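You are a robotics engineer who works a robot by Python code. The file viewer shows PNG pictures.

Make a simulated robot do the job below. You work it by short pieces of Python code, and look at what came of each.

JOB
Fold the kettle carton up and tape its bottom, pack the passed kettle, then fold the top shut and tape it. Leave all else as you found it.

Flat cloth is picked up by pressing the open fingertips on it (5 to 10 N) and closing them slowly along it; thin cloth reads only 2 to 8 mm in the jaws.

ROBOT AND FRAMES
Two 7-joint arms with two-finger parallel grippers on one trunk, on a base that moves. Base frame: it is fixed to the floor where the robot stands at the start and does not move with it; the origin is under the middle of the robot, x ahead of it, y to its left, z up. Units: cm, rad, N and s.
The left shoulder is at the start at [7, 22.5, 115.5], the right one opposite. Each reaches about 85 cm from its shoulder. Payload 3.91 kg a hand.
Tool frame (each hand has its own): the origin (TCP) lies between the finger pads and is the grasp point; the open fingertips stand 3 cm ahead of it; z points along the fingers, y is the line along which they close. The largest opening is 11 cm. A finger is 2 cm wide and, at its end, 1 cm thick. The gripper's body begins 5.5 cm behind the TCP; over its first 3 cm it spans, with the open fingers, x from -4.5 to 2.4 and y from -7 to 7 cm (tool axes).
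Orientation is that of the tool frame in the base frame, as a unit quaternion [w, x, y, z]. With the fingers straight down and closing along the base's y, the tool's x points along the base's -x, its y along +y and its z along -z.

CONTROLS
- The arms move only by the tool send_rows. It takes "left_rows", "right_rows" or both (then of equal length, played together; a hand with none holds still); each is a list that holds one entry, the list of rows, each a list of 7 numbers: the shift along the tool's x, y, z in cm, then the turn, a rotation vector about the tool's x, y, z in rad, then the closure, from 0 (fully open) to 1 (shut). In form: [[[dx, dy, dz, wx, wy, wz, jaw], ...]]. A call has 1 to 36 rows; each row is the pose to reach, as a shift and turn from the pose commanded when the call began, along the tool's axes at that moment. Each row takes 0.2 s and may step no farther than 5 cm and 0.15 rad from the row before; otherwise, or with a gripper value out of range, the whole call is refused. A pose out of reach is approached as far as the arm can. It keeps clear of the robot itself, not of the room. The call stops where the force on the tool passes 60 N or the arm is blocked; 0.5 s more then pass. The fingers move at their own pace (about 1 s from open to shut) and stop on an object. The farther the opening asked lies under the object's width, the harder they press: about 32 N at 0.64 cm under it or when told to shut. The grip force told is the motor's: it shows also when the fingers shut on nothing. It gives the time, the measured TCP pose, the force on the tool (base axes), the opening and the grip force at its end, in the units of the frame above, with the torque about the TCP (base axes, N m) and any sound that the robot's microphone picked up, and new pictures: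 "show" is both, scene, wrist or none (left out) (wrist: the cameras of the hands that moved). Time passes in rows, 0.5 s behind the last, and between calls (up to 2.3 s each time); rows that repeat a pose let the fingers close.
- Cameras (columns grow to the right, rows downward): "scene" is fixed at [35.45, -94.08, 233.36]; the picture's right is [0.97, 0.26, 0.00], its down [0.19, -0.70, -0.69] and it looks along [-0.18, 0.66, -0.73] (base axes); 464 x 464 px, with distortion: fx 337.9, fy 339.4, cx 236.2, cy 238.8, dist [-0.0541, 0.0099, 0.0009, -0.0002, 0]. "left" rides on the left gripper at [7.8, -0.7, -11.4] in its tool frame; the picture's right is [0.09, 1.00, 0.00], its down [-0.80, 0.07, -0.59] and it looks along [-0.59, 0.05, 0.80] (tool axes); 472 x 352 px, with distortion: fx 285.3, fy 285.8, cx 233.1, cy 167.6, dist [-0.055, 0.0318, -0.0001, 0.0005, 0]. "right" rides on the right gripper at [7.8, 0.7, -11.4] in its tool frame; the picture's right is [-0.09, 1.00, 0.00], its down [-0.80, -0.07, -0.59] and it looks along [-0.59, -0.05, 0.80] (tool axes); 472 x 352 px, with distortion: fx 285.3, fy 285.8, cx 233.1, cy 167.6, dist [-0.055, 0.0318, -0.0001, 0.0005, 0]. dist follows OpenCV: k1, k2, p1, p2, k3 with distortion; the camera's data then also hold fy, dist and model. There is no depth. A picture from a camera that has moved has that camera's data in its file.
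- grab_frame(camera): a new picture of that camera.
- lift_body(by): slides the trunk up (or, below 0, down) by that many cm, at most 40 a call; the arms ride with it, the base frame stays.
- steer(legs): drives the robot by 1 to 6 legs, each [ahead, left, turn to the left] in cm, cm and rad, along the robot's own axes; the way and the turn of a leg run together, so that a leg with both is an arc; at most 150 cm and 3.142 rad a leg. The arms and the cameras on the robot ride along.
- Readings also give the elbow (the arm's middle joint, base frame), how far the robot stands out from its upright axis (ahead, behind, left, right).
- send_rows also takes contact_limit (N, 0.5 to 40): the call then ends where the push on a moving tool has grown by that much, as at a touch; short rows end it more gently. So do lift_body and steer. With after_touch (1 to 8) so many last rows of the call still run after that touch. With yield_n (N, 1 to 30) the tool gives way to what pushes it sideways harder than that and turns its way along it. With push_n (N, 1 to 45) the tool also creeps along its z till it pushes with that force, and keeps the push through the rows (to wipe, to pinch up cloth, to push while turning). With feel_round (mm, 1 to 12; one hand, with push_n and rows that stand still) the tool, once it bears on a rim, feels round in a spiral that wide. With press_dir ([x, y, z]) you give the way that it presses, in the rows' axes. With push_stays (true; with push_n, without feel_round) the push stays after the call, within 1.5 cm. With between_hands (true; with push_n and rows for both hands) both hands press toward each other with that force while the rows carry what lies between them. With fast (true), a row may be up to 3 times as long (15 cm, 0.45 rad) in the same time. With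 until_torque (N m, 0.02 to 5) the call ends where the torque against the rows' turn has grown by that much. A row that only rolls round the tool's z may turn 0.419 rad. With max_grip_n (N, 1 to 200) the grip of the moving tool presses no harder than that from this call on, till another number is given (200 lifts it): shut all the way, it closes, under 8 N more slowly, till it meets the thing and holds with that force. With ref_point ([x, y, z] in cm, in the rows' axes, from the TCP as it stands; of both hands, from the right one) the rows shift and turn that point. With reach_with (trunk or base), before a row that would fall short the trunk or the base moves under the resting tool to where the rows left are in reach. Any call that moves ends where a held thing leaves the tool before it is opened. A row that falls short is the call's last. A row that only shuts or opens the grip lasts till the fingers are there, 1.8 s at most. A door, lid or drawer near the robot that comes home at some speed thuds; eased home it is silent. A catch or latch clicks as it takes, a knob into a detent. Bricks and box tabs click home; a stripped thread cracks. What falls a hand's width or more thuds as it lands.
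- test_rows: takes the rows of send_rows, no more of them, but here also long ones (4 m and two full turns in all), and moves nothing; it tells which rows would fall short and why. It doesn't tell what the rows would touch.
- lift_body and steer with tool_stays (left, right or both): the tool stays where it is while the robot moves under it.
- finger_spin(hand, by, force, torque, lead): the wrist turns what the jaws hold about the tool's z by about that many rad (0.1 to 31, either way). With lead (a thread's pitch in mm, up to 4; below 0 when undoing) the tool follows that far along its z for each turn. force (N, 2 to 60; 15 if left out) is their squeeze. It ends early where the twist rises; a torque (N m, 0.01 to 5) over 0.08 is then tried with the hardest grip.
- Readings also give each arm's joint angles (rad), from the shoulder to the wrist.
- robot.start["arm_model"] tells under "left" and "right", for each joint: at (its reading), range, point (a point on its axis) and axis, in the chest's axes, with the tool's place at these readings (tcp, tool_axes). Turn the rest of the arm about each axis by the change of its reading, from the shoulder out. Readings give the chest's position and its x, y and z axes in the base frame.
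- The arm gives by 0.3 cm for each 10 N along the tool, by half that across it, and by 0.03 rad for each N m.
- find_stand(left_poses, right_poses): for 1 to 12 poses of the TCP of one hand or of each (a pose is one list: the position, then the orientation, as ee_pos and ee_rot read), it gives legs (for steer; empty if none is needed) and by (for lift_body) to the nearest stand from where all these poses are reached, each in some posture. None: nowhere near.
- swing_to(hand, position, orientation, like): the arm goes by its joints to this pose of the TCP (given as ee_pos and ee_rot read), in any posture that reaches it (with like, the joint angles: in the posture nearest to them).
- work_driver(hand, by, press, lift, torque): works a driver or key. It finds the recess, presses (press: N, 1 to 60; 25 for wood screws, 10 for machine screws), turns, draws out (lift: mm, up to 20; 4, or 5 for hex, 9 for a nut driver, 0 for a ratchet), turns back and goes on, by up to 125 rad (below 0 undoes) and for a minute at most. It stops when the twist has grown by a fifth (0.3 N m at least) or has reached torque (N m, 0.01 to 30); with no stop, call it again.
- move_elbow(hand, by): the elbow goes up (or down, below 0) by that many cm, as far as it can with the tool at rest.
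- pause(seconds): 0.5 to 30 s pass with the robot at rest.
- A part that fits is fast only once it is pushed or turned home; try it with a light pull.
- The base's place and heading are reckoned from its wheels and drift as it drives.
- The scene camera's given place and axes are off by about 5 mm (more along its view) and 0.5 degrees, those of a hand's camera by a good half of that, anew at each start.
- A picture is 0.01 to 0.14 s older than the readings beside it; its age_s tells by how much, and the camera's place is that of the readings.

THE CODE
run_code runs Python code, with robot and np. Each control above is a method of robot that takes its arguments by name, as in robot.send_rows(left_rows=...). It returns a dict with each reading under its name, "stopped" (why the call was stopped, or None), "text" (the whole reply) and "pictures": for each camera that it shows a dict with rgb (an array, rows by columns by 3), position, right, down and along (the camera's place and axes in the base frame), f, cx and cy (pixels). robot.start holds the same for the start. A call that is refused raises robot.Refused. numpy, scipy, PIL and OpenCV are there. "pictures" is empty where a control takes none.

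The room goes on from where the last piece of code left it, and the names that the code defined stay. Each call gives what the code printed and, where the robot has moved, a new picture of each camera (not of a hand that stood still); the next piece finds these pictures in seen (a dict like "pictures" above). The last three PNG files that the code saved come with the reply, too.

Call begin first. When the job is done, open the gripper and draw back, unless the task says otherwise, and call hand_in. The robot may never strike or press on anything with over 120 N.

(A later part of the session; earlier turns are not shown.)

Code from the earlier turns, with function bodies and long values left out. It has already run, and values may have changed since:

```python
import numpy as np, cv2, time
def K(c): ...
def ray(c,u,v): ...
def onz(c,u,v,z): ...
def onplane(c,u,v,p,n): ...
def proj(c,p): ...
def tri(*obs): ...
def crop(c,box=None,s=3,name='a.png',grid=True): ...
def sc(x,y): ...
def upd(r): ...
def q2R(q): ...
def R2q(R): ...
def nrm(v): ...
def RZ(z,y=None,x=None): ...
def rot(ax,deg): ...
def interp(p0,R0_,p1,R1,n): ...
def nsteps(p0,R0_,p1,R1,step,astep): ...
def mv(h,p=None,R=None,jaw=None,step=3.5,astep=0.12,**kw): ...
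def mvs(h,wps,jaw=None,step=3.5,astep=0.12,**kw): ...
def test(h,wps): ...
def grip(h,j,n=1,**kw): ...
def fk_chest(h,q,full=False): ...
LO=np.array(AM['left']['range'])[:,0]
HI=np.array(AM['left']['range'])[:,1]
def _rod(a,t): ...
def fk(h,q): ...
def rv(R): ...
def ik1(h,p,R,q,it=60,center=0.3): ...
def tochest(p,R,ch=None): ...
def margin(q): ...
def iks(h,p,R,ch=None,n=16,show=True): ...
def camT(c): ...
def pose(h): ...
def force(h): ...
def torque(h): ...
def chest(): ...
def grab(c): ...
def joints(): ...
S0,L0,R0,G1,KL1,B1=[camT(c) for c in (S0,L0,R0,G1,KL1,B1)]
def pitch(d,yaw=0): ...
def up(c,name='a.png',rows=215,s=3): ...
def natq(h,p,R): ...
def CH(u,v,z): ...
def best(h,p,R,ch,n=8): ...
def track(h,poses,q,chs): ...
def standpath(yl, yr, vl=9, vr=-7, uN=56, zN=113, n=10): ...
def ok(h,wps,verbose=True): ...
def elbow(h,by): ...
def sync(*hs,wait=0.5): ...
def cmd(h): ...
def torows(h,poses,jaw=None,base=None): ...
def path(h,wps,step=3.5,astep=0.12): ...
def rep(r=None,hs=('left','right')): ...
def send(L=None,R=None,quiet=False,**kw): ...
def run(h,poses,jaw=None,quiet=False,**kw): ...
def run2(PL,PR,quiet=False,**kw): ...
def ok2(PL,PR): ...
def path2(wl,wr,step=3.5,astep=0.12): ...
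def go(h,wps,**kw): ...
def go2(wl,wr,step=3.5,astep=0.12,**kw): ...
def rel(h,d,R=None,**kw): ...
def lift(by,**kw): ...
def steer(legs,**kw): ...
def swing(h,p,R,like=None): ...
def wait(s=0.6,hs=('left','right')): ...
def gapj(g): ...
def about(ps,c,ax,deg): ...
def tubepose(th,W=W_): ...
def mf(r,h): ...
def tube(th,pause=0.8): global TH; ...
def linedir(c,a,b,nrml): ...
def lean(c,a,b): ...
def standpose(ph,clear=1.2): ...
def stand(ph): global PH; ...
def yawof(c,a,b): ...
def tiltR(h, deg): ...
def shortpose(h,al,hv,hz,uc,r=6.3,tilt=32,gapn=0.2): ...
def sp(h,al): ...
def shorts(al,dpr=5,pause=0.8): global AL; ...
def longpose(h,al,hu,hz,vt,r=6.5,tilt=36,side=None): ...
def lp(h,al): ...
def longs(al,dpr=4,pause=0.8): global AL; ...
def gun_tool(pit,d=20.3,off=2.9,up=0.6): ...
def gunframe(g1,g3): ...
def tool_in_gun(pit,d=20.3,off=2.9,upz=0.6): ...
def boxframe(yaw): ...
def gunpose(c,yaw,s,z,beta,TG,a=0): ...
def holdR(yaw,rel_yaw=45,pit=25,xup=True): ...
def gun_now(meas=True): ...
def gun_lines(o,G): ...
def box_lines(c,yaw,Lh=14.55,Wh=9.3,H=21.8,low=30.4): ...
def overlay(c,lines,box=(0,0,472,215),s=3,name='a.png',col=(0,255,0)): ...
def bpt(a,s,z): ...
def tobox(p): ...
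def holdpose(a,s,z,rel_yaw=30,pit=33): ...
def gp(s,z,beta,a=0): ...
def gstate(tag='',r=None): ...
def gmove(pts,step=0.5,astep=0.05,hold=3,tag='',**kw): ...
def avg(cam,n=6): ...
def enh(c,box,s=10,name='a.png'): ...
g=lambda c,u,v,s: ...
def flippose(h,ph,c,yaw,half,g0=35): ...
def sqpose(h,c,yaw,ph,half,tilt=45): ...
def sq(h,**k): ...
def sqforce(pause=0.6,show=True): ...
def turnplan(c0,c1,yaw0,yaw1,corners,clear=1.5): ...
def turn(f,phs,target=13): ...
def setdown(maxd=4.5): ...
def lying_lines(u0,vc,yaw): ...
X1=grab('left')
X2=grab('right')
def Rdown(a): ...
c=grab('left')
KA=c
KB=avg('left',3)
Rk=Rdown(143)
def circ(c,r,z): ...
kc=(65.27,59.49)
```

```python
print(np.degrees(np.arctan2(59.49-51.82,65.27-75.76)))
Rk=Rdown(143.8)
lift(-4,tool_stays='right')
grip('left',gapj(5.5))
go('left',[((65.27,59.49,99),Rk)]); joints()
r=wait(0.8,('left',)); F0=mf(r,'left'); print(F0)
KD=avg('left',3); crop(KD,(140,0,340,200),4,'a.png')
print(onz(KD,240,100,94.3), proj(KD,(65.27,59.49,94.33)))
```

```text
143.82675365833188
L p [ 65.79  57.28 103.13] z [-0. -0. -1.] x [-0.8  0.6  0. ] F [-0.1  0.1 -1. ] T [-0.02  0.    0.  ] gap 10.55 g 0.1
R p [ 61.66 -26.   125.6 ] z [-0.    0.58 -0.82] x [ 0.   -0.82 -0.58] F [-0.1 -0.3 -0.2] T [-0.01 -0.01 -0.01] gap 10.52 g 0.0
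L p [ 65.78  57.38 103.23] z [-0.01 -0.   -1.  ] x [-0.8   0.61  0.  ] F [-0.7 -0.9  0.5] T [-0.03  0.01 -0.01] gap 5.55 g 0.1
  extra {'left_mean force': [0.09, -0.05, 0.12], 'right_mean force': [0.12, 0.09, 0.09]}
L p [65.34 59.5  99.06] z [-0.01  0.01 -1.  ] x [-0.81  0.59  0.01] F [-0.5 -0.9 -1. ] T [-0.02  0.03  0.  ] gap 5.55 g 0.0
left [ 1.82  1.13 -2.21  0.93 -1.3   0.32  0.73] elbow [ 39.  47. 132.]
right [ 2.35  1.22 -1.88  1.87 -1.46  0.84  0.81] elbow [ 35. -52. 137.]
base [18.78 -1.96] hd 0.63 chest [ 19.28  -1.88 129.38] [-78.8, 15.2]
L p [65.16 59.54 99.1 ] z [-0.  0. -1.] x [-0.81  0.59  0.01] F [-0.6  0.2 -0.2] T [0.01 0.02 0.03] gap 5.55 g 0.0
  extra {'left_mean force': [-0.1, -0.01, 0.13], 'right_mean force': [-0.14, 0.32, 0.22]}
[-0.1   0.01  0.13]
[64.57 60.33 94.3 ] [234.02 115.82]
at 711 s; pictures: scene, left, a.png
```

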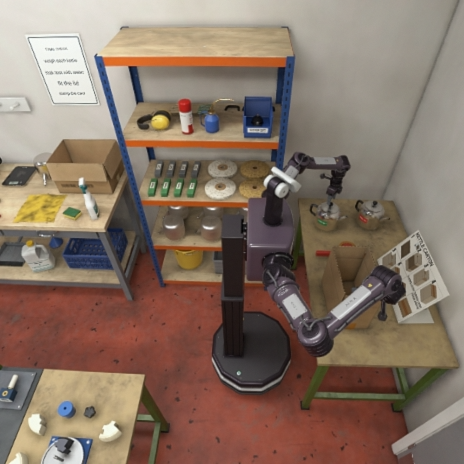

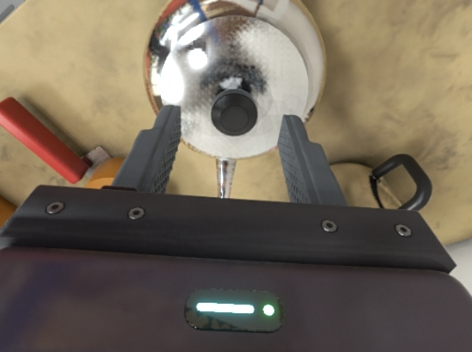

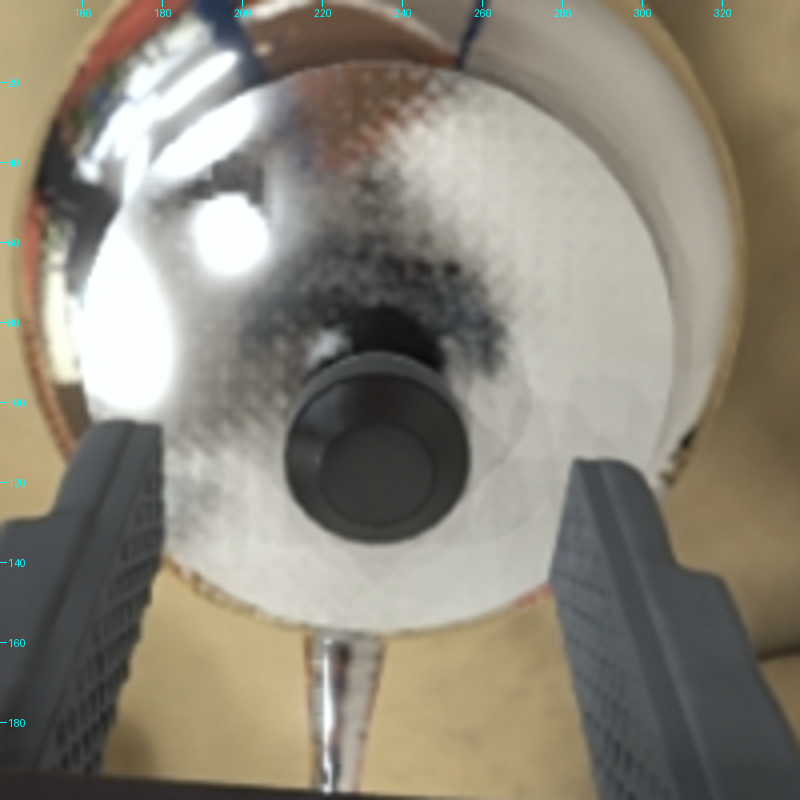

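```python
print(tri((KB,253.3,54),(KD,233.5,117.7)))
r=mv('left',(65.3,59.45,95.2),Rk,step=0.6,contact_limit=3)
r=wait(0.8,('left',))
```

```text
(array([65.14, 59.53, 94.87]), [0.0, 0.0])
L p [65.17 59.5  95.42] z [-0.  0. -1.] x [-0.81  0.59  0.01] F [ 0.9  0.3 -0.2] T [0.04 0.01 0.01] gap 5.55 g 0.2
L p [65.16 59.49 95.45] z [-0.  0. -1.] x [-0.81  0.59  0.01] F [ 0.8 -0.7 -0.8] T [ 0.01  0.02 -0.03] gap 5.55 g 0.1
  extra {'left_mean force': [-0.1, -0.1, 0.17], 'right_mean force': [-0.22, 0.24, -0.09]}
at 713 s; pictures: scene, left
```

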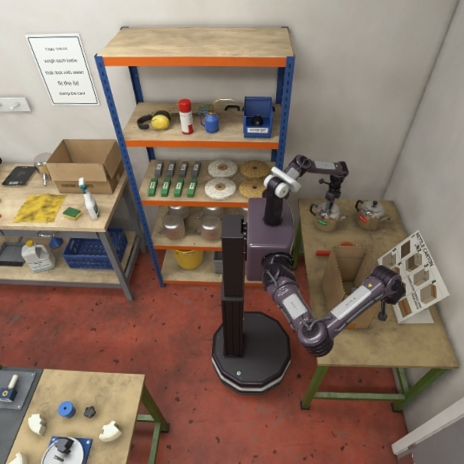

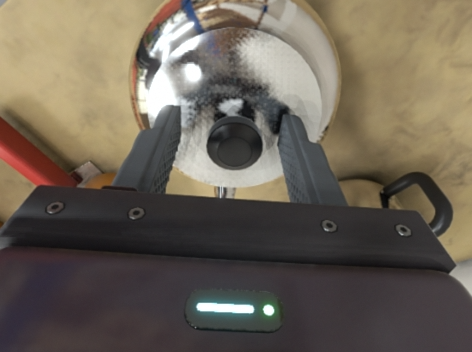

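```python
KE=avg('left',3)
print(tri((KD,233.5,117.7),(KE,235,146)), onz(KE,235,146,94.3), proj(KE,pose('left')[0]))
r=mv('left',(65.3,59.5,93.8),Rk,step=0.15,contact_limit=2.5)
r=wait(0.8,('left',))
crop(KE,(170,70,300,200),7,'a.png')
```

```text
(array([66.86, 58.5 , 90.8 ]), [0.0, 0.0]) [64.98 59.6  94.3 ] [235.1 162.4]
STOPPED: stopped in row 6 (left hand): the force on the tool changed by as much as was asked; the commanded pose now lies on the row's line, as far along as the tool got
L p [65.33 59.61 94.92] z [-0.  0. -1.] x [-0.81  0.59  0.01] F [0.3 1.  0.4] T [0.02 0.02 0.03] gap 5.55 g 0.3
L p [65.33 59.61 94.92] z [-0.  0. -1.] x [-0.81  0.59  0.01] F [-0.9  0.1  0.4] T [ 0.02 -0.01  0.01] gap 5.55 g 0.1
  extra {'left_mean force': [0.03, 0.5, 0.81], 'right_mean force': [0.18, -0.38, -0.09]}
at 716 s; pictures: scene, left, a.png
```

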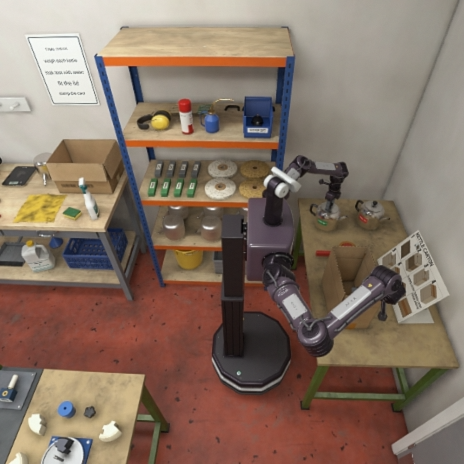

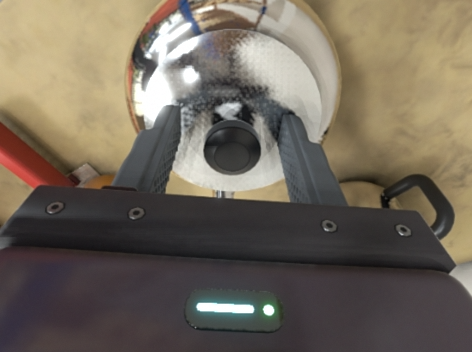

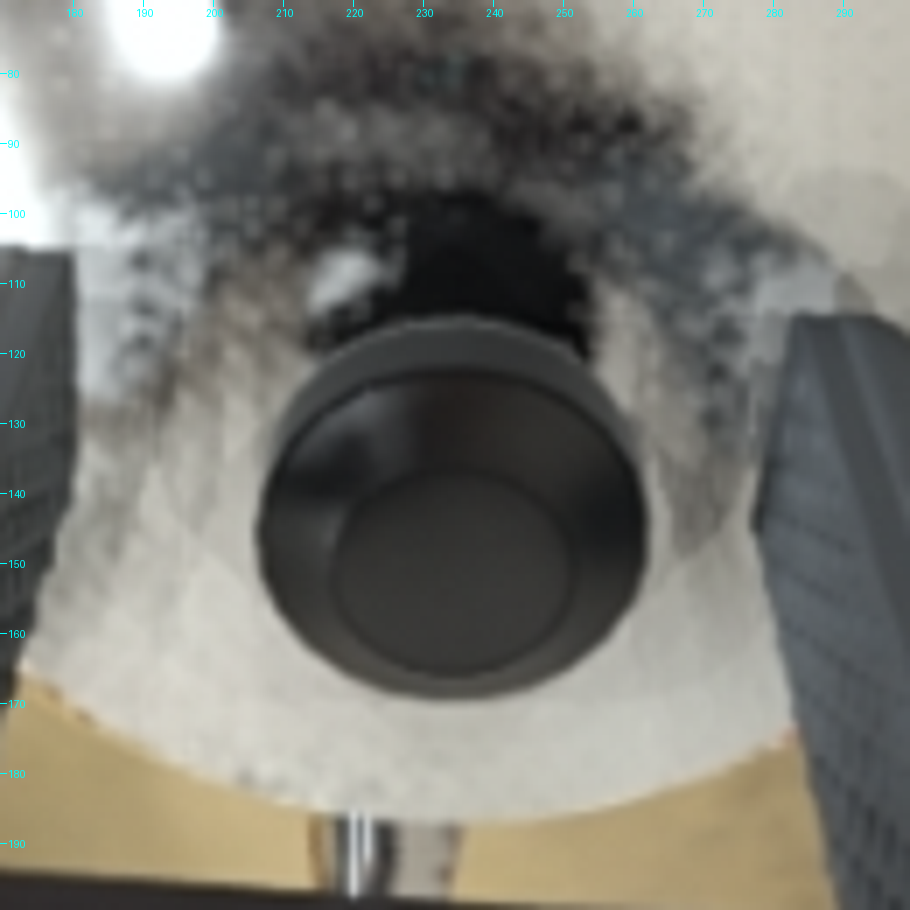

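```python
r=mv('left',(65.33,59.6,95.3),Rk,step=0.3)
grip('left',gapj(3.6),2)
r=grip('left',1,3,max_grip_n=15)
r=wait(0.8,('left',))
r=rel('left',(0,0,0.4),step=0.2); r=wait(0.8,('left',)); print(mf(r,'left'))
KF=avg('left',3); crop(KF,(110,0,360,200),4,'a.png')
```

```text
L p [65.22 59.49 95.22] z [ 0. -0. -1.] x [-0.81  0.59 -0.  ] F [ 0.2 -0.1  0.2] T [0.04 0.01 0.  ] gap 5.55 g 0.1
L p [65.18 59.42 95.25] z [ 0. -0. -1.] x [-0.81  0.59 -0.  ] F [-0.  -0.2  0. ] T [ 0.02 -0.02 -0.02] gap 3.58 g 0.0
  extra {'left_mean force': [0.03, -0.05, -0.14], 'right_mean force': [0.08, -0.02, -0.03]}
L p [65.17 59.73 95.14] z [ 0. -0. -1.] x [-0.81  0.59 -0.  ] F [1.4 0.8 0.8] T [ 0.04 -0.01  0.01] gap 2.92 g 15.1
  extra {'left_mean force': [0.56, 0.88, 0.37], 'right_mean force': [0.19, 0.2, -0.27]}
L p [65.17 59.72 95.14] z [ 0. -0. -1.] x [-0.81  0.59 -0.  ] F [2.4 1.3 1.2] T [ 0.06 -0.05  0.02] gap 2.92 g 15.3
  extra {'left_mean force': [1.42, 1.55, 0.96], 'right_mean force': [0.04, -0.36, 0.12]}
L p [64.94 59.77 95.65] z [-0.   -0.01 -1.  ] x [-0.81  0.59 -0.  ] F [ 0.1 -0.7 -4.5] T [-0.01 -0.03 -0.02] gap 2.92 g 15.0
L p [64.99 59.77 95.65] z [-0.   -0.01 -1.  ] x [-0.81  0.59 -0.  ] F [-0.5 -0.4 -4.8] T [-0.02  0.   -0.02] gap 2.92 g 16.1
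  extra {'left_mean force': [0.07, 0.06, -4.77], 'right_mean force': [-0.04, 0.17, -0.06]}
[ 0.08  0.04 -4.77]
at 722 s; pictures: scene, left, a.png
```

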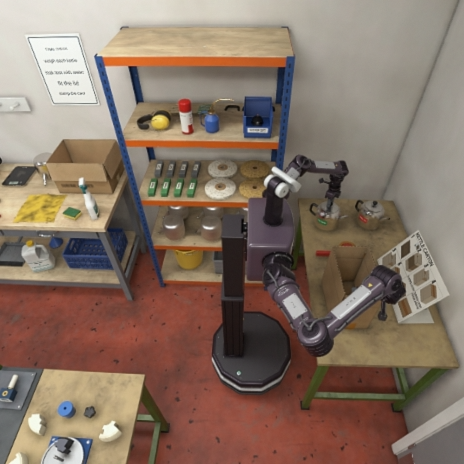

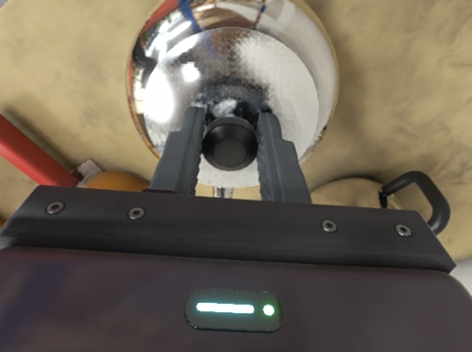

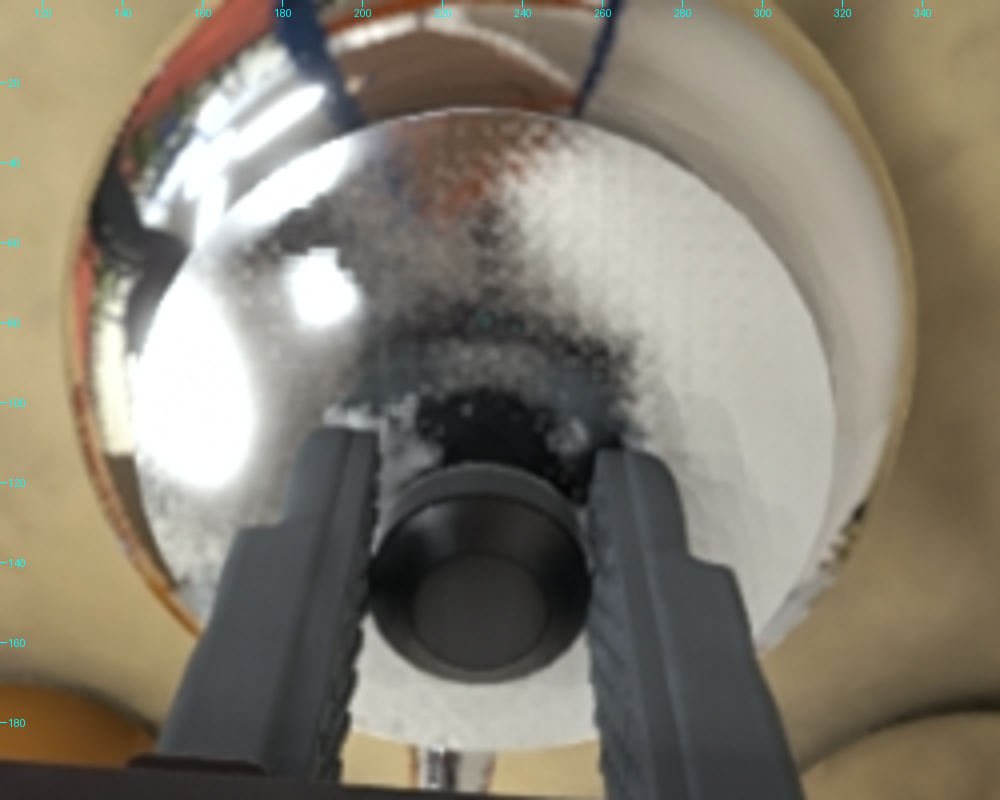

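```python
r=grip('left',1,3,max_grip_n=200)
r=rel('left',(0,0,1.5),step=0.5); r=wait(2.0,('left',)); print(mf(r,'left'))
KG=avg('left',3); crop(KG,(110,0,360,200),4,'a.png')
c=avg('scene',3); crop(c,(290,160,410,260),8,'b.png')
c=grab('right'); crop(c,(120,100,300,200),5,'c.png')
```

```text
L p [65.17 59.82 95.54] z [ 0.  0. -1.] x [-0.81  0.59  0.  ] F [ 1.1  0.7 -4.5] T [-0.04 -0.    0.  ] gap 2.86 g 30.7
  extra {'left_mean force': [-0.02, -0.42, -5.15], 'right_mean force': [0.02, 0.34, -0.04]}
L p [65.31 59.6  97.17] z [ 0.  0. -1.] x [-0.81  0.59  0.  ] F [-0.  -0.2 -5.1] T [-0.02  0.01 -0.02] gap 2.86 g 31.0
L p [65.31 59.6  97.16] z [ 0.  0. -1.] x [-0.81  0.59  0.  ] F [ 0.3 -0.3 -4.7] T [-0.02 -0.01 -0.02] gap 2.86 g 31.0
  extra {'left_mean force': [-0.3, -0.15, -4.98], 'right_mean force': [-0.02, 0.09, -0.09]}
[-0.33 -0.08 -4.98]
at 727 s; pictures: scene, left, a.png, b.png, c.png
```

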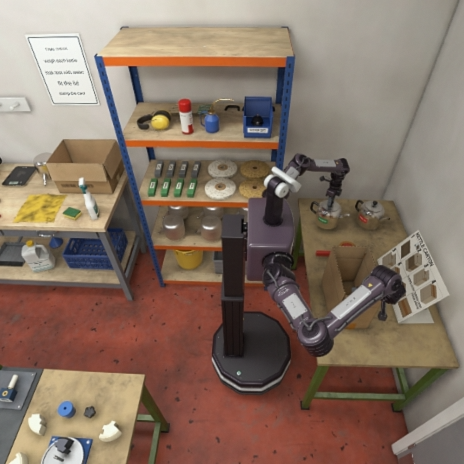

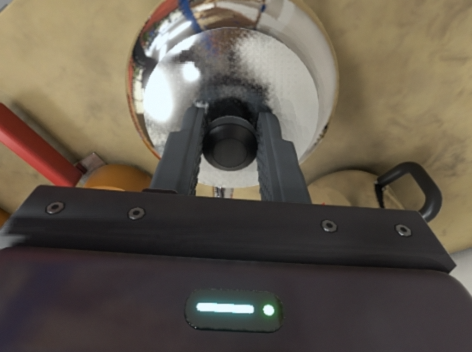

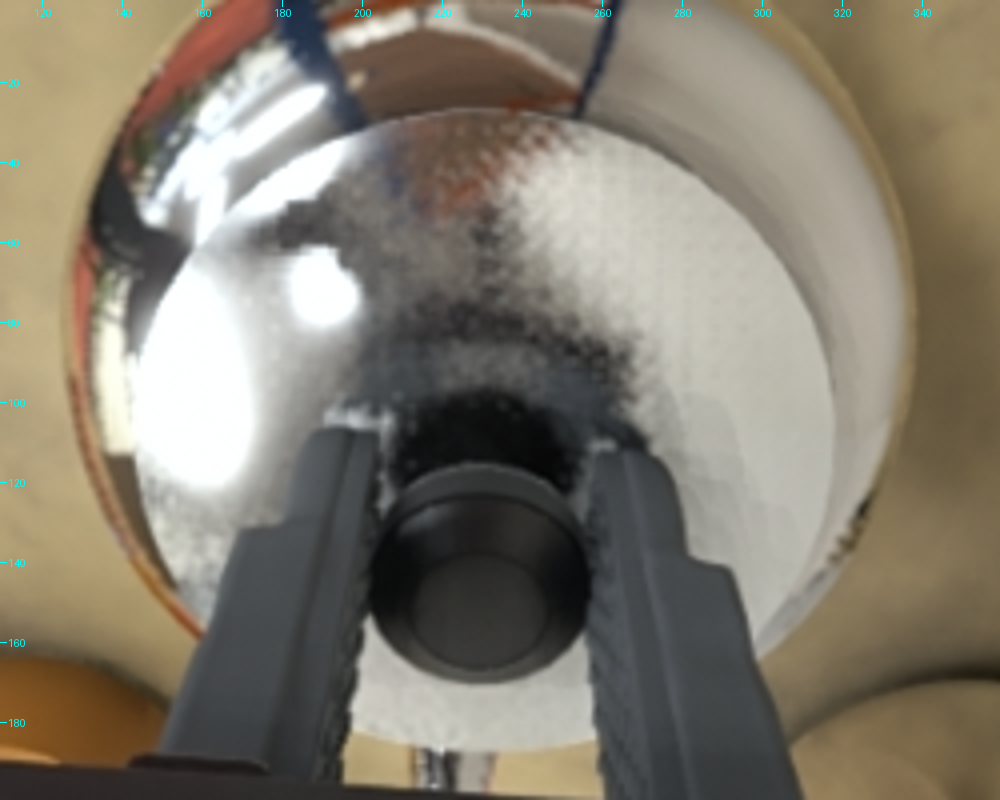

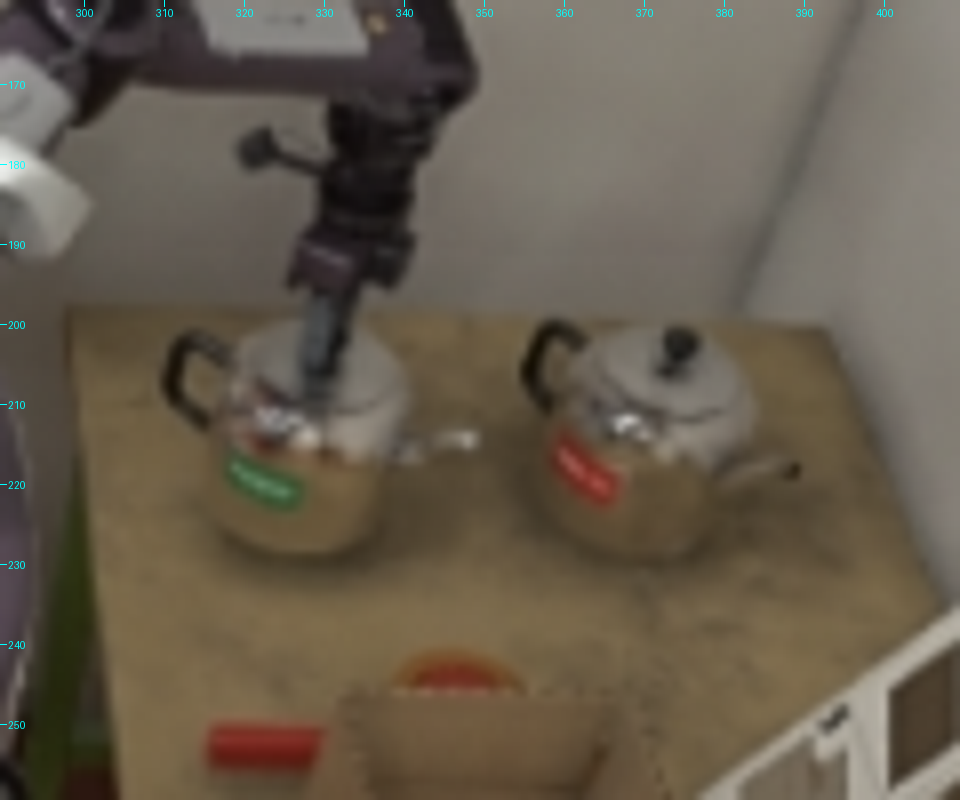

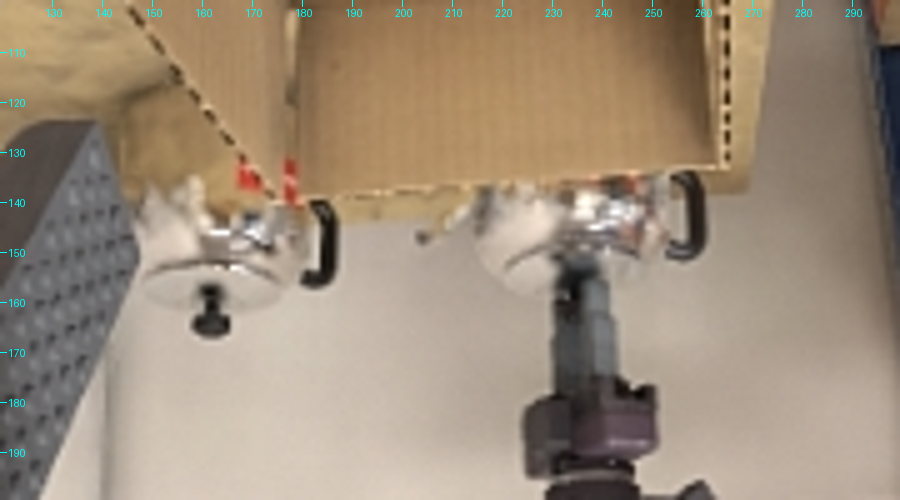

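```python
lift(14.5,tool_stays='right'); joints()
for wps in ([((66,40,114),Rdown(125)),((66,35,128),Rdown(110)),((66,0,128),Rdown(90)),((66,0,96),Rdown(90))],
            [((66,45,114),Rdown(100)),((66,35,128),Rdown(90)),((66,0,128),Rdown(90)),((66,0,96),Rdown(90))],
            [((70,45,114),Rdown(100)),((72,30,128),Rdown(90)),((66,0,128),Rdown(90)),((66,0,96),Rdown(90))]):
    print(ok('left',wps))
print(LO,HI)
```

```text
L p [ 65.37  59.55 111.58] z [ 0.  0. -1.] x [-0.81  0.59  0.  ] F [ 0.1  0.3 -5.2] T [-0.01 -0.06 -0.03] gap 2.86 g 31.2
R p [ 61.83 -26.02 125.54] z [-0.    0.58 -0.82] x [ 0.   -0.82 -0.58] F [-0.2  0.3 -0.1] T [-0.01  0.   -0.01] gap 10.52 g 0.0
left [ 1.77  1.13 -2.2   0.92 -1.26  0.33  0.74] elbow [ 40.  47. 146.]
right [ 2.12  1.34 -2.04  1.99 -1.16  0.61  0.78] elbow [ 34. -54. 147.]
base [18.77 -1.96] hd 0.63 chest [ 19.39  -1.84 143.61] [-93.5, 0.5]
True
True
True
[-1.15 -0.4  -2.57  0.03 -1.47 -2.01 -3.  ] [2.97 2.57 2.57 2.51 1.47 2.01 3.  ]
at 730 s; pictures: scene, left
```

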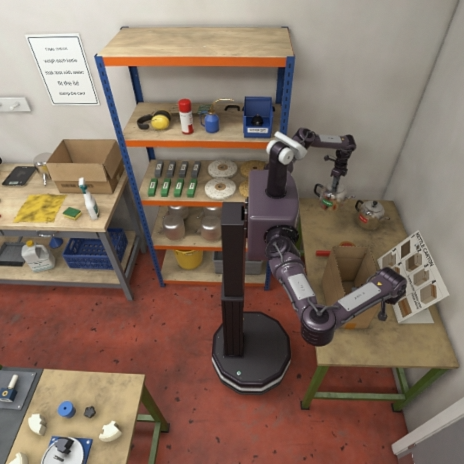

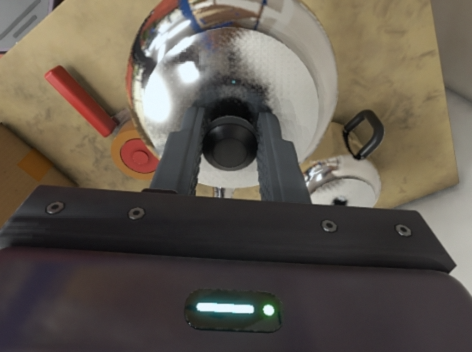

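```python
steer([[0,-7,0]]); joints()
go('right',[((66,-17,121),tiltR('right',25))]); Y1=avg('right',3); crop(Y1,(60,0,400,215),3,'a.png')
go('right',[((73,-18,123),tiltR('right',25))]); Y2=avg('right',3); crop(Y2,(60,0,400,215),3,'b.png')
joints()
```

```text
L p [ 65.49  52.1  112.  ] z [ 0.01 -0.   -1.  ] x [-0.81  0.59 -0.01] F [ 0.3  0.4 -4.2] T [-0.02 -0.06 -0.04] gap 2.86 g 31.5
R p [ 61.65 -33.5  125.53] z [-0.    0.58 -0.82] x [ 0.   -0.82 -0.58] F [-0.5 -0.6  0.4] T [ 0.01  0.04 -0.01] gap 10.52 g 0.0
left [ 1.78  1.13 -2.19  0.93 -1.26  0.33  0.74] elbow [ 39.  40. 145.]
right [ 2.12  1.35 -2.05  1.99 -1.16  0.61  0.78] elbow [ 34. -60. 148.]
base [19.08 -8.89] hd 0.4 chest [ 19.36  -8.79 143.75] [-93.3, 0.7]
R p [ 66.   -17.05 121.  ] z [-0.    0.43 -0.9 ] x [ 0.   -0.9  -0.43] F [ 0.1  0.8 -0.5] T [-0.02  0.    0.03] gap 10.52 g 0.1
R p [ 73.02 -17.95 122.63] z [-0.    0.43 -0.9 ] x [ 0.   -0.9  -0.43] F [-0.3  0.1 -0.8] T [ 0.02 -0.02  0.01] gap 10.52 g 0.1
left [ 1.78  1.14 -2.19  0.94 -1.26  0.32  0.75] elbow [ 39.  40. 145.]
right [ 1.93  0.66 -1.98  1.61 -0.96  0.51  1.09] elbow [ 50. -48. 152.]
base [19.08 -8.9 ] hd 0.4 chest [ 19.53  -8.56 143.81] [-93.3, 0.7]
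at 736 s; pictures: scene, right, left, a.png, b.png
```

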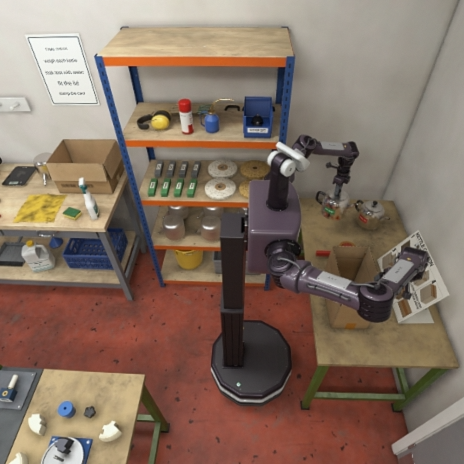

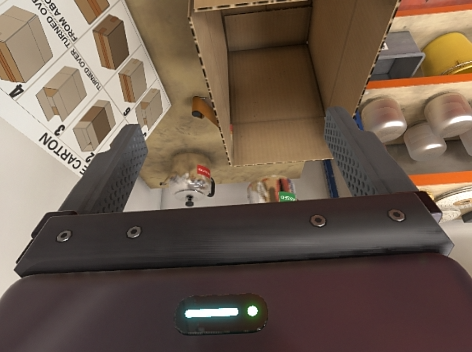

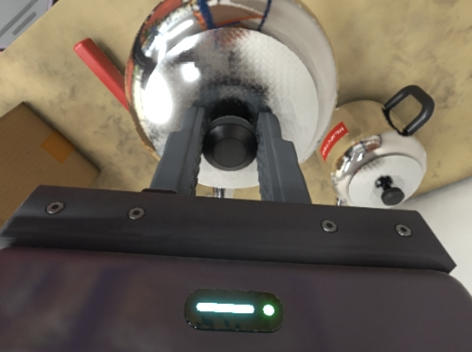

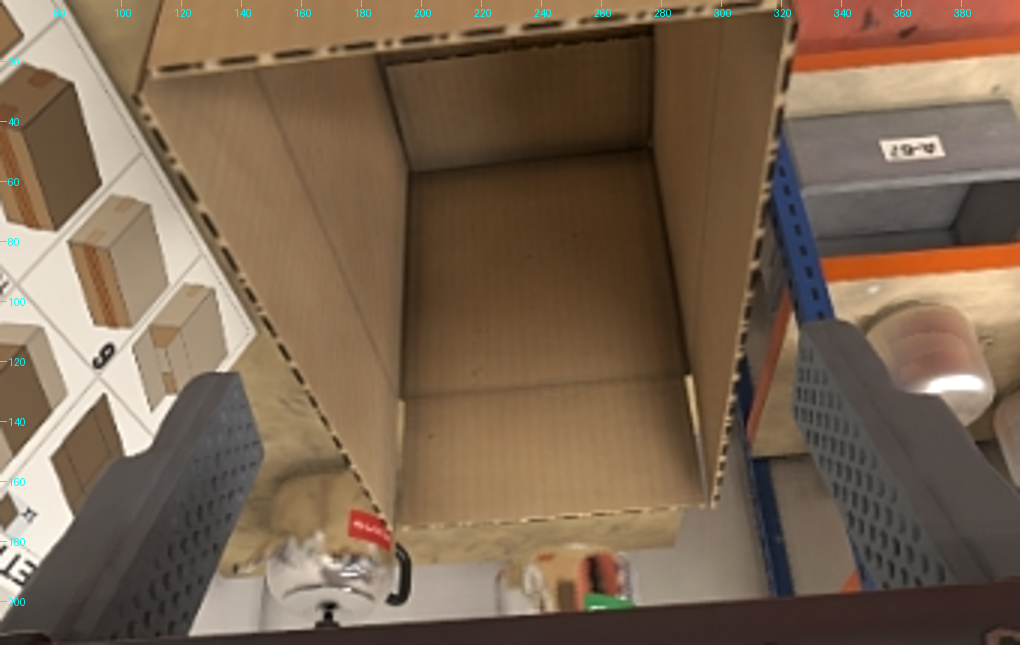

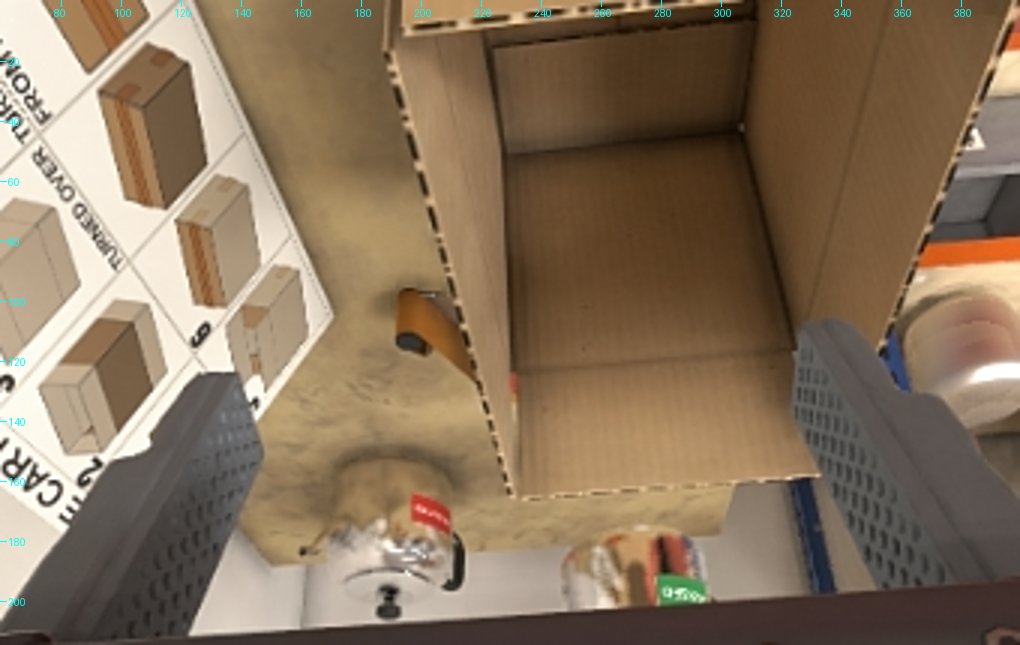

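```python
print(tri((Y1,109,24),(Y2,194,9.5)), tri((Y1,105,31),(Y2,188.5,16)), tri((Y1,190,176),(Y2,230,165.5)))
print('inner floor corners',tri((Y1,196,57),(Y2,227,51)), tri((Y1,276,49),(Y2,306.5,43.5)))
for n,p in dict(rs_far=(109,24),rs_near=(317,0.5),far_r=(105,31),far_l=(190,176),near_r=(324,6),near_l=(297,168),ls_far=(192,175),ls_near=(294,168)).items(): print(n,onz(Y1,*p,106.3))
for n,p in dict(ls_near=(120,10),ls_far=(355,33),near_l=(116,21),near_r=(170,183),far_l=(358,44),far_r=(284,191)).items(): print('X1',n,onz(X1,*p,106.3))
for n,p in dict(rs_far=(104,47),rs_near=(326,24),far_r=(98,55),far_l=(189,192),near_r=(332,32),near_l=(300,184)).items(): print('X2',n,onz(X2,*p,106.3))
```

```text
(array([ 75.85, -15.15, 105.94]), [0.04, 0.04]) (array([ 76.44, -14.63, 106.01]), [0.06, 0.06]) (array([ 75.19,  13.85, 105.73]), [0.05, 0.05])
inner floor corners (array([74.87, 13.74, 76.36]), [0.06, 0.06]) (array([57.39, 12.58, 77.56]), [0.05, 0.05])
rs_far [ 75.68 -15.33 106.3 ]
rs_near [ 58.84 -15.52 106.3 ]
far_r [ 76.3  -14.76 106.3 ]
far_l [ 74.94  12.84 106.3 ]
near_r [ 58.19 -15.01 106.3 ]
near_l [ 57.16  12.7  106.3 ]
ls_far [ 74.54  12.53 106.3 ]
ls_near [ 57.66  12.62 106.3 ]
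X1 ls_near [ 57.51  14.28 106.3 ]
X1 ls_far [ 74.36  14.39 106.3 ]
X1 near_l [ 57.    13.39 106.3 ]
X1 near_r [ 57.96 -13.82 106.3 ]
X1 far_l [ 74.99  13.53 106.3 ]
X1 far_r [ 75.89 -13.65 106.3 ]
X2 rs_far [ 75.59 -15.49 106.3 ]
X2 rs_near [ 58.88 -15.69 106.3 ]
X2 far_r [ 76.4  -14.83 106.3 ]
X2 far_l [ 74.93  12.42 106.3 ]
X2 near_r [ 58.28 -14.98 106.3 ]
X2 near_l [ 57.21  12.09 106.3 ]
at 736 s; pictures: none, as the robot has not moved
```

```python
go('right',[((66.5,-31,124),tiltR('right',40))])
go('left',[((66,45,114),Rdown(110)),((66.3,36,128.5),Rdown(92))],step=2.5,astep=0.09); joints()
print(force('left'))
```

```text
R p [ 66.25 -30.99 123.92] z [ 0.    0.65 -0.76] x [ 0.   -0.76 -0.65] F [-0.2 -0.7  0.8] T [ 0.03 -0.01  0.03] gap 10.52 g 0.0
L p [ 66.23  36.03 128.78] z [-0.  0. -1.] x [-0.04  1.    0.  ] F [ 0.2  0.7 -5.3] T [-0.02 -0.03 -0.01] gap 2.86 g 31.0
left [ 2.5   1.02 -2.52  1.53 -1.48  0.44  0.34] elbow [ 37.  39. 156.]
right [ 2.01  1.2  -2.07  1.83 -0.96  0.67  0.8 ] elbow [ 38. -59. 148.]
base [19.08 -8.9 ] hd 0.4 chest [ 19.5   -8.81 143.7 ] [-93.3, 0.7]
[ 0.16  0.68 -5.3 ]
at 741 s; pictures: scene, right, left
```

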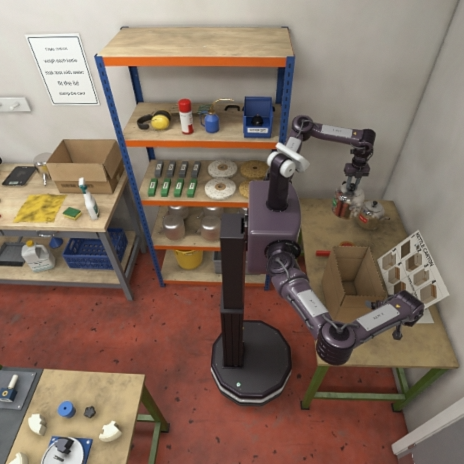

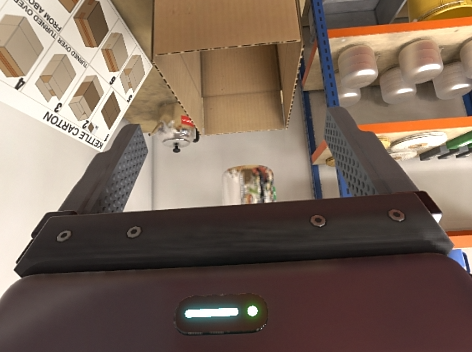

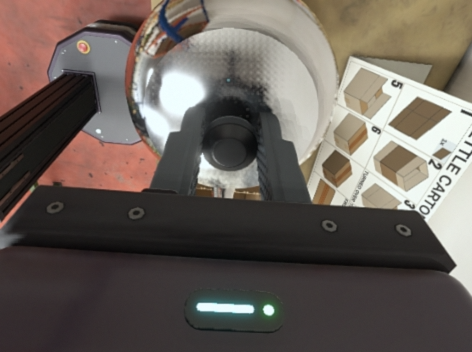

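```python
Rk=Rdown(92)
go('left',[((66.55,-0.15,128.3),Rk)],step=2.5); joints()
r=wait(1.0,('left',))
Z1=avg('right',3); crop(Z1,(100,0,380,215),4,'a.png')
Z2=avg('left',3); crop(Z2,(0,0,472,215),2,'b.png')
c=avg('scene',3); crop(c,(290,170,430,340),6,'c.png')
```

```text
L p [ 66.15   0.07 128.3 ] z [-0.  0. -1.] x [-0.03  1.    0.  ] F [-0.  -0.2 -4.7] T [-0.06  0.01  0.01] gap 2.86 g 31.5
left [ 2.21  0.4  -2.02  1.76 -1.28  0.53  1.33] elbow [ 49.  24. 160.]
right [ 2.01  1.21 -2.07  1.83 -0.96  0.67  0.8 ] elbow [ 38. -59. 148.]
base [19.08 -8.9 ] hd 0.4 chest [ 19.41  -9.09 143.77] [-93.3, 0.7]
L p [ 66.14   0.07 128.31] z [-0.  0. -1.] x [-0.03  1.    0.  ] F [ 0.3  0.5 -4.8] T [-0.01  0.   -0.03] gap 2.86 g 31.1
  extra {'left_mean force': [0.27, 0.04, -5.01], 'right_mean force': [0.27, -0.18, 0.1]}
at 746 s; pictures: scene, left, a.png, b.png, c.png
```

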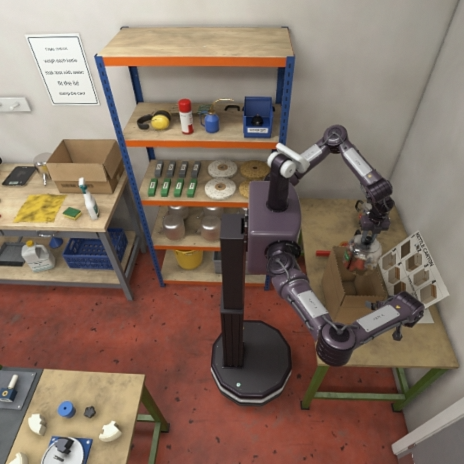

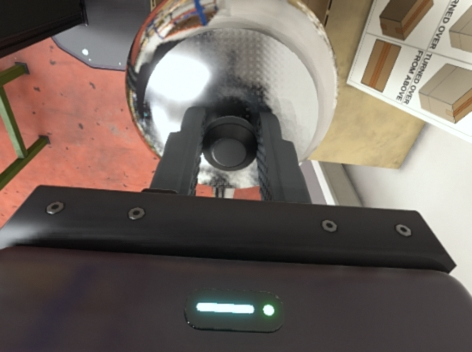

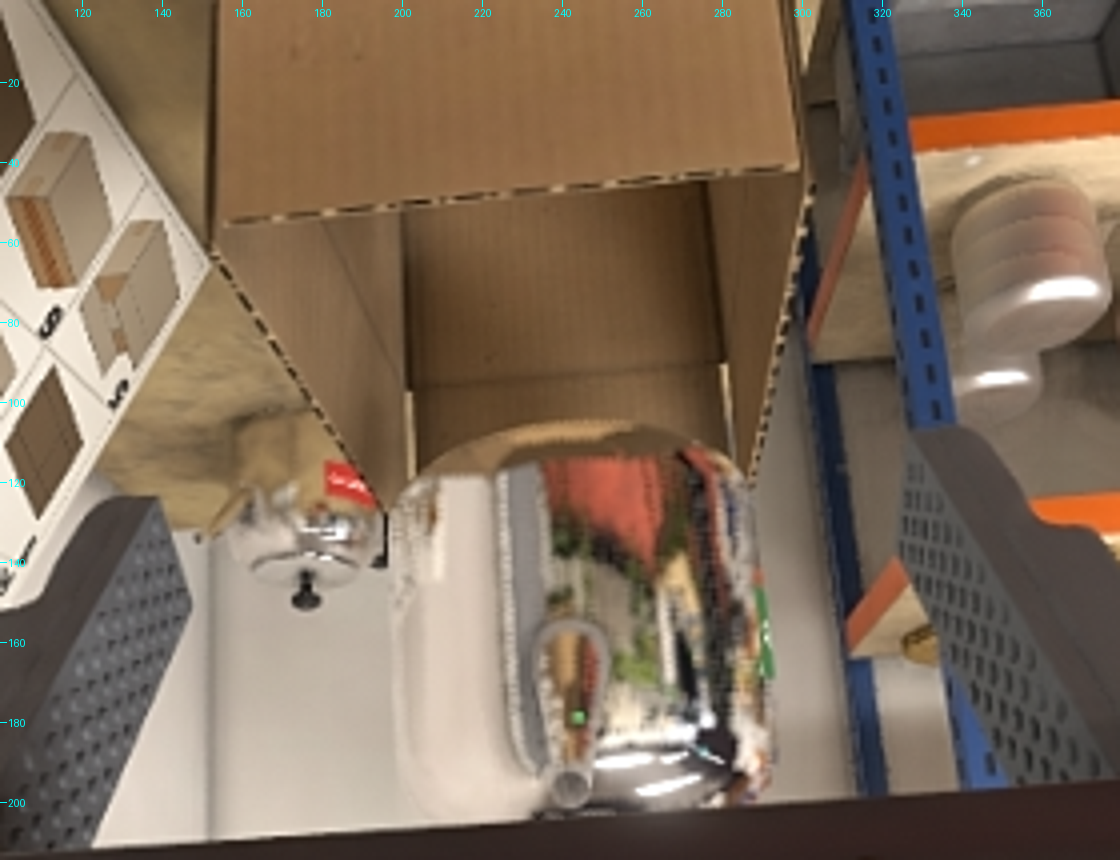

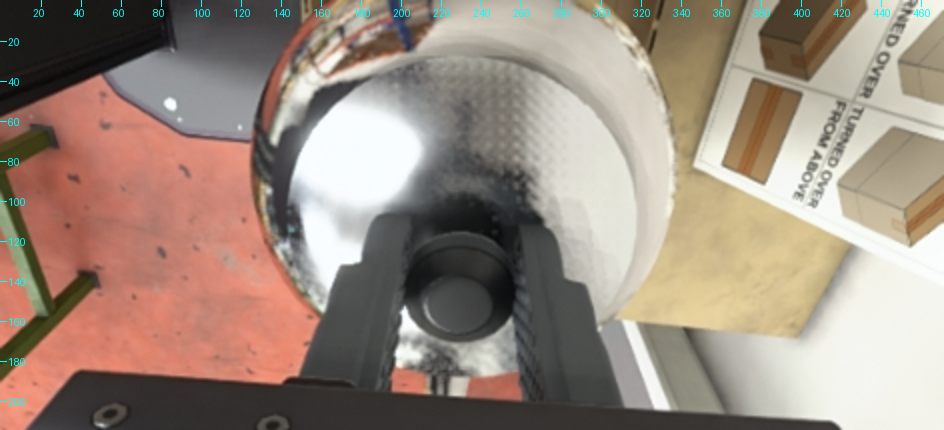

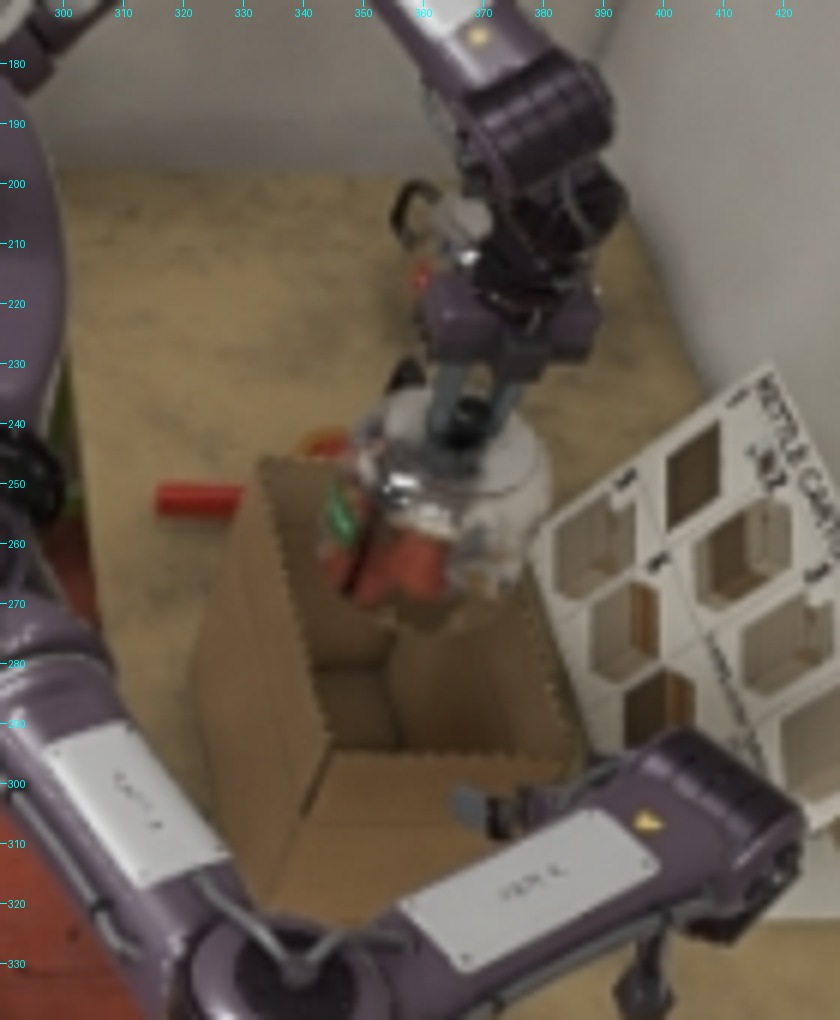

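```python
def onv(c,u,v,V):
    o,d=ray(c,u,v); return o+d*(V-o[1])/d[1]
print('kettle edges',onv(Z1,197,135,-1),onv(Z1,289.5,132,-1))
print('spout tip',onv(Z1,241.5,196,-13))
print('far',onz(Z1,153,63,105.8),onz(Z1,194,126,105.8),'near',onz(Z1,302,46,105.8),onz(Z1,287,121,105.8))
print('rs',onz(Z1,155,55,105.8),onz(Z1,298,41,105.8))
```

```text
kettle edges [ 73.48  -1.   111.22] [ 58.56  -1.   111.91]
spout tip [ 66.53 -13.   123.23]
far [ 76.6  -13.51 105.8 ] [ 75.72   8.31 105.8 ] near [ 58.05 -14.19 105.8 ] [ 57.11   9.51 105.8 ]
rs [ 75.82 -15.05 105.8 ] [ 58.68 -15.19 105.8 ]
at 746 s; pictures: none, as the robot has not moved
```

```python
p,_=cmd('left'); m,_=pose('left'); print(p,m)
go('left',[((67.05,-0.25,127.5),Rk)],step=1)
r=go('left',[((66.95,-0.2,113.5),Rk)],step=1.0,contact_limit=3); joints()
Z1=avg('right',3); crop(Z1,(100,0,380,215),4,'a.png')
c=avg('scene',3); crop(c,(290,170,430,340),6,'c.png')
```

```text
[ 66.55  -0.15 128.3 ] [ 66.14   0.07 128.31]
L p [ 66.84   0.05 127.54] z [-0.  0. -1.] x [-0.03  1.    0.  ] F [-0.5 -0.8 -4.4] T [-0.06  0.04 -0.01] gap 2.86 g 30.9
L p [ 66.88  -0.03 113.44] z [-0.  0. -1.] x [-0.03  1.    0.  ] F [-0.2  0.9 -4.4] T [-0.04 -0.    0.02] gap 2.86 g 31.5
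left [ 1.92  0.34 -2.16  1.71 -1.06  0.26  1.36] elbow [ 53.  22. 153.]
right [ 2.01  1.21 -2.07  1.83 -0.96  0.67  0.8 ] elbow [ 38. -59. 148.]
base [19.08 -8.9 ] hd 0.4 chest [ 19.56  -9.1  143.9 ] [-93.3, 0.7]
at 753 s; pictures: scene, left, a.png, c.png
```

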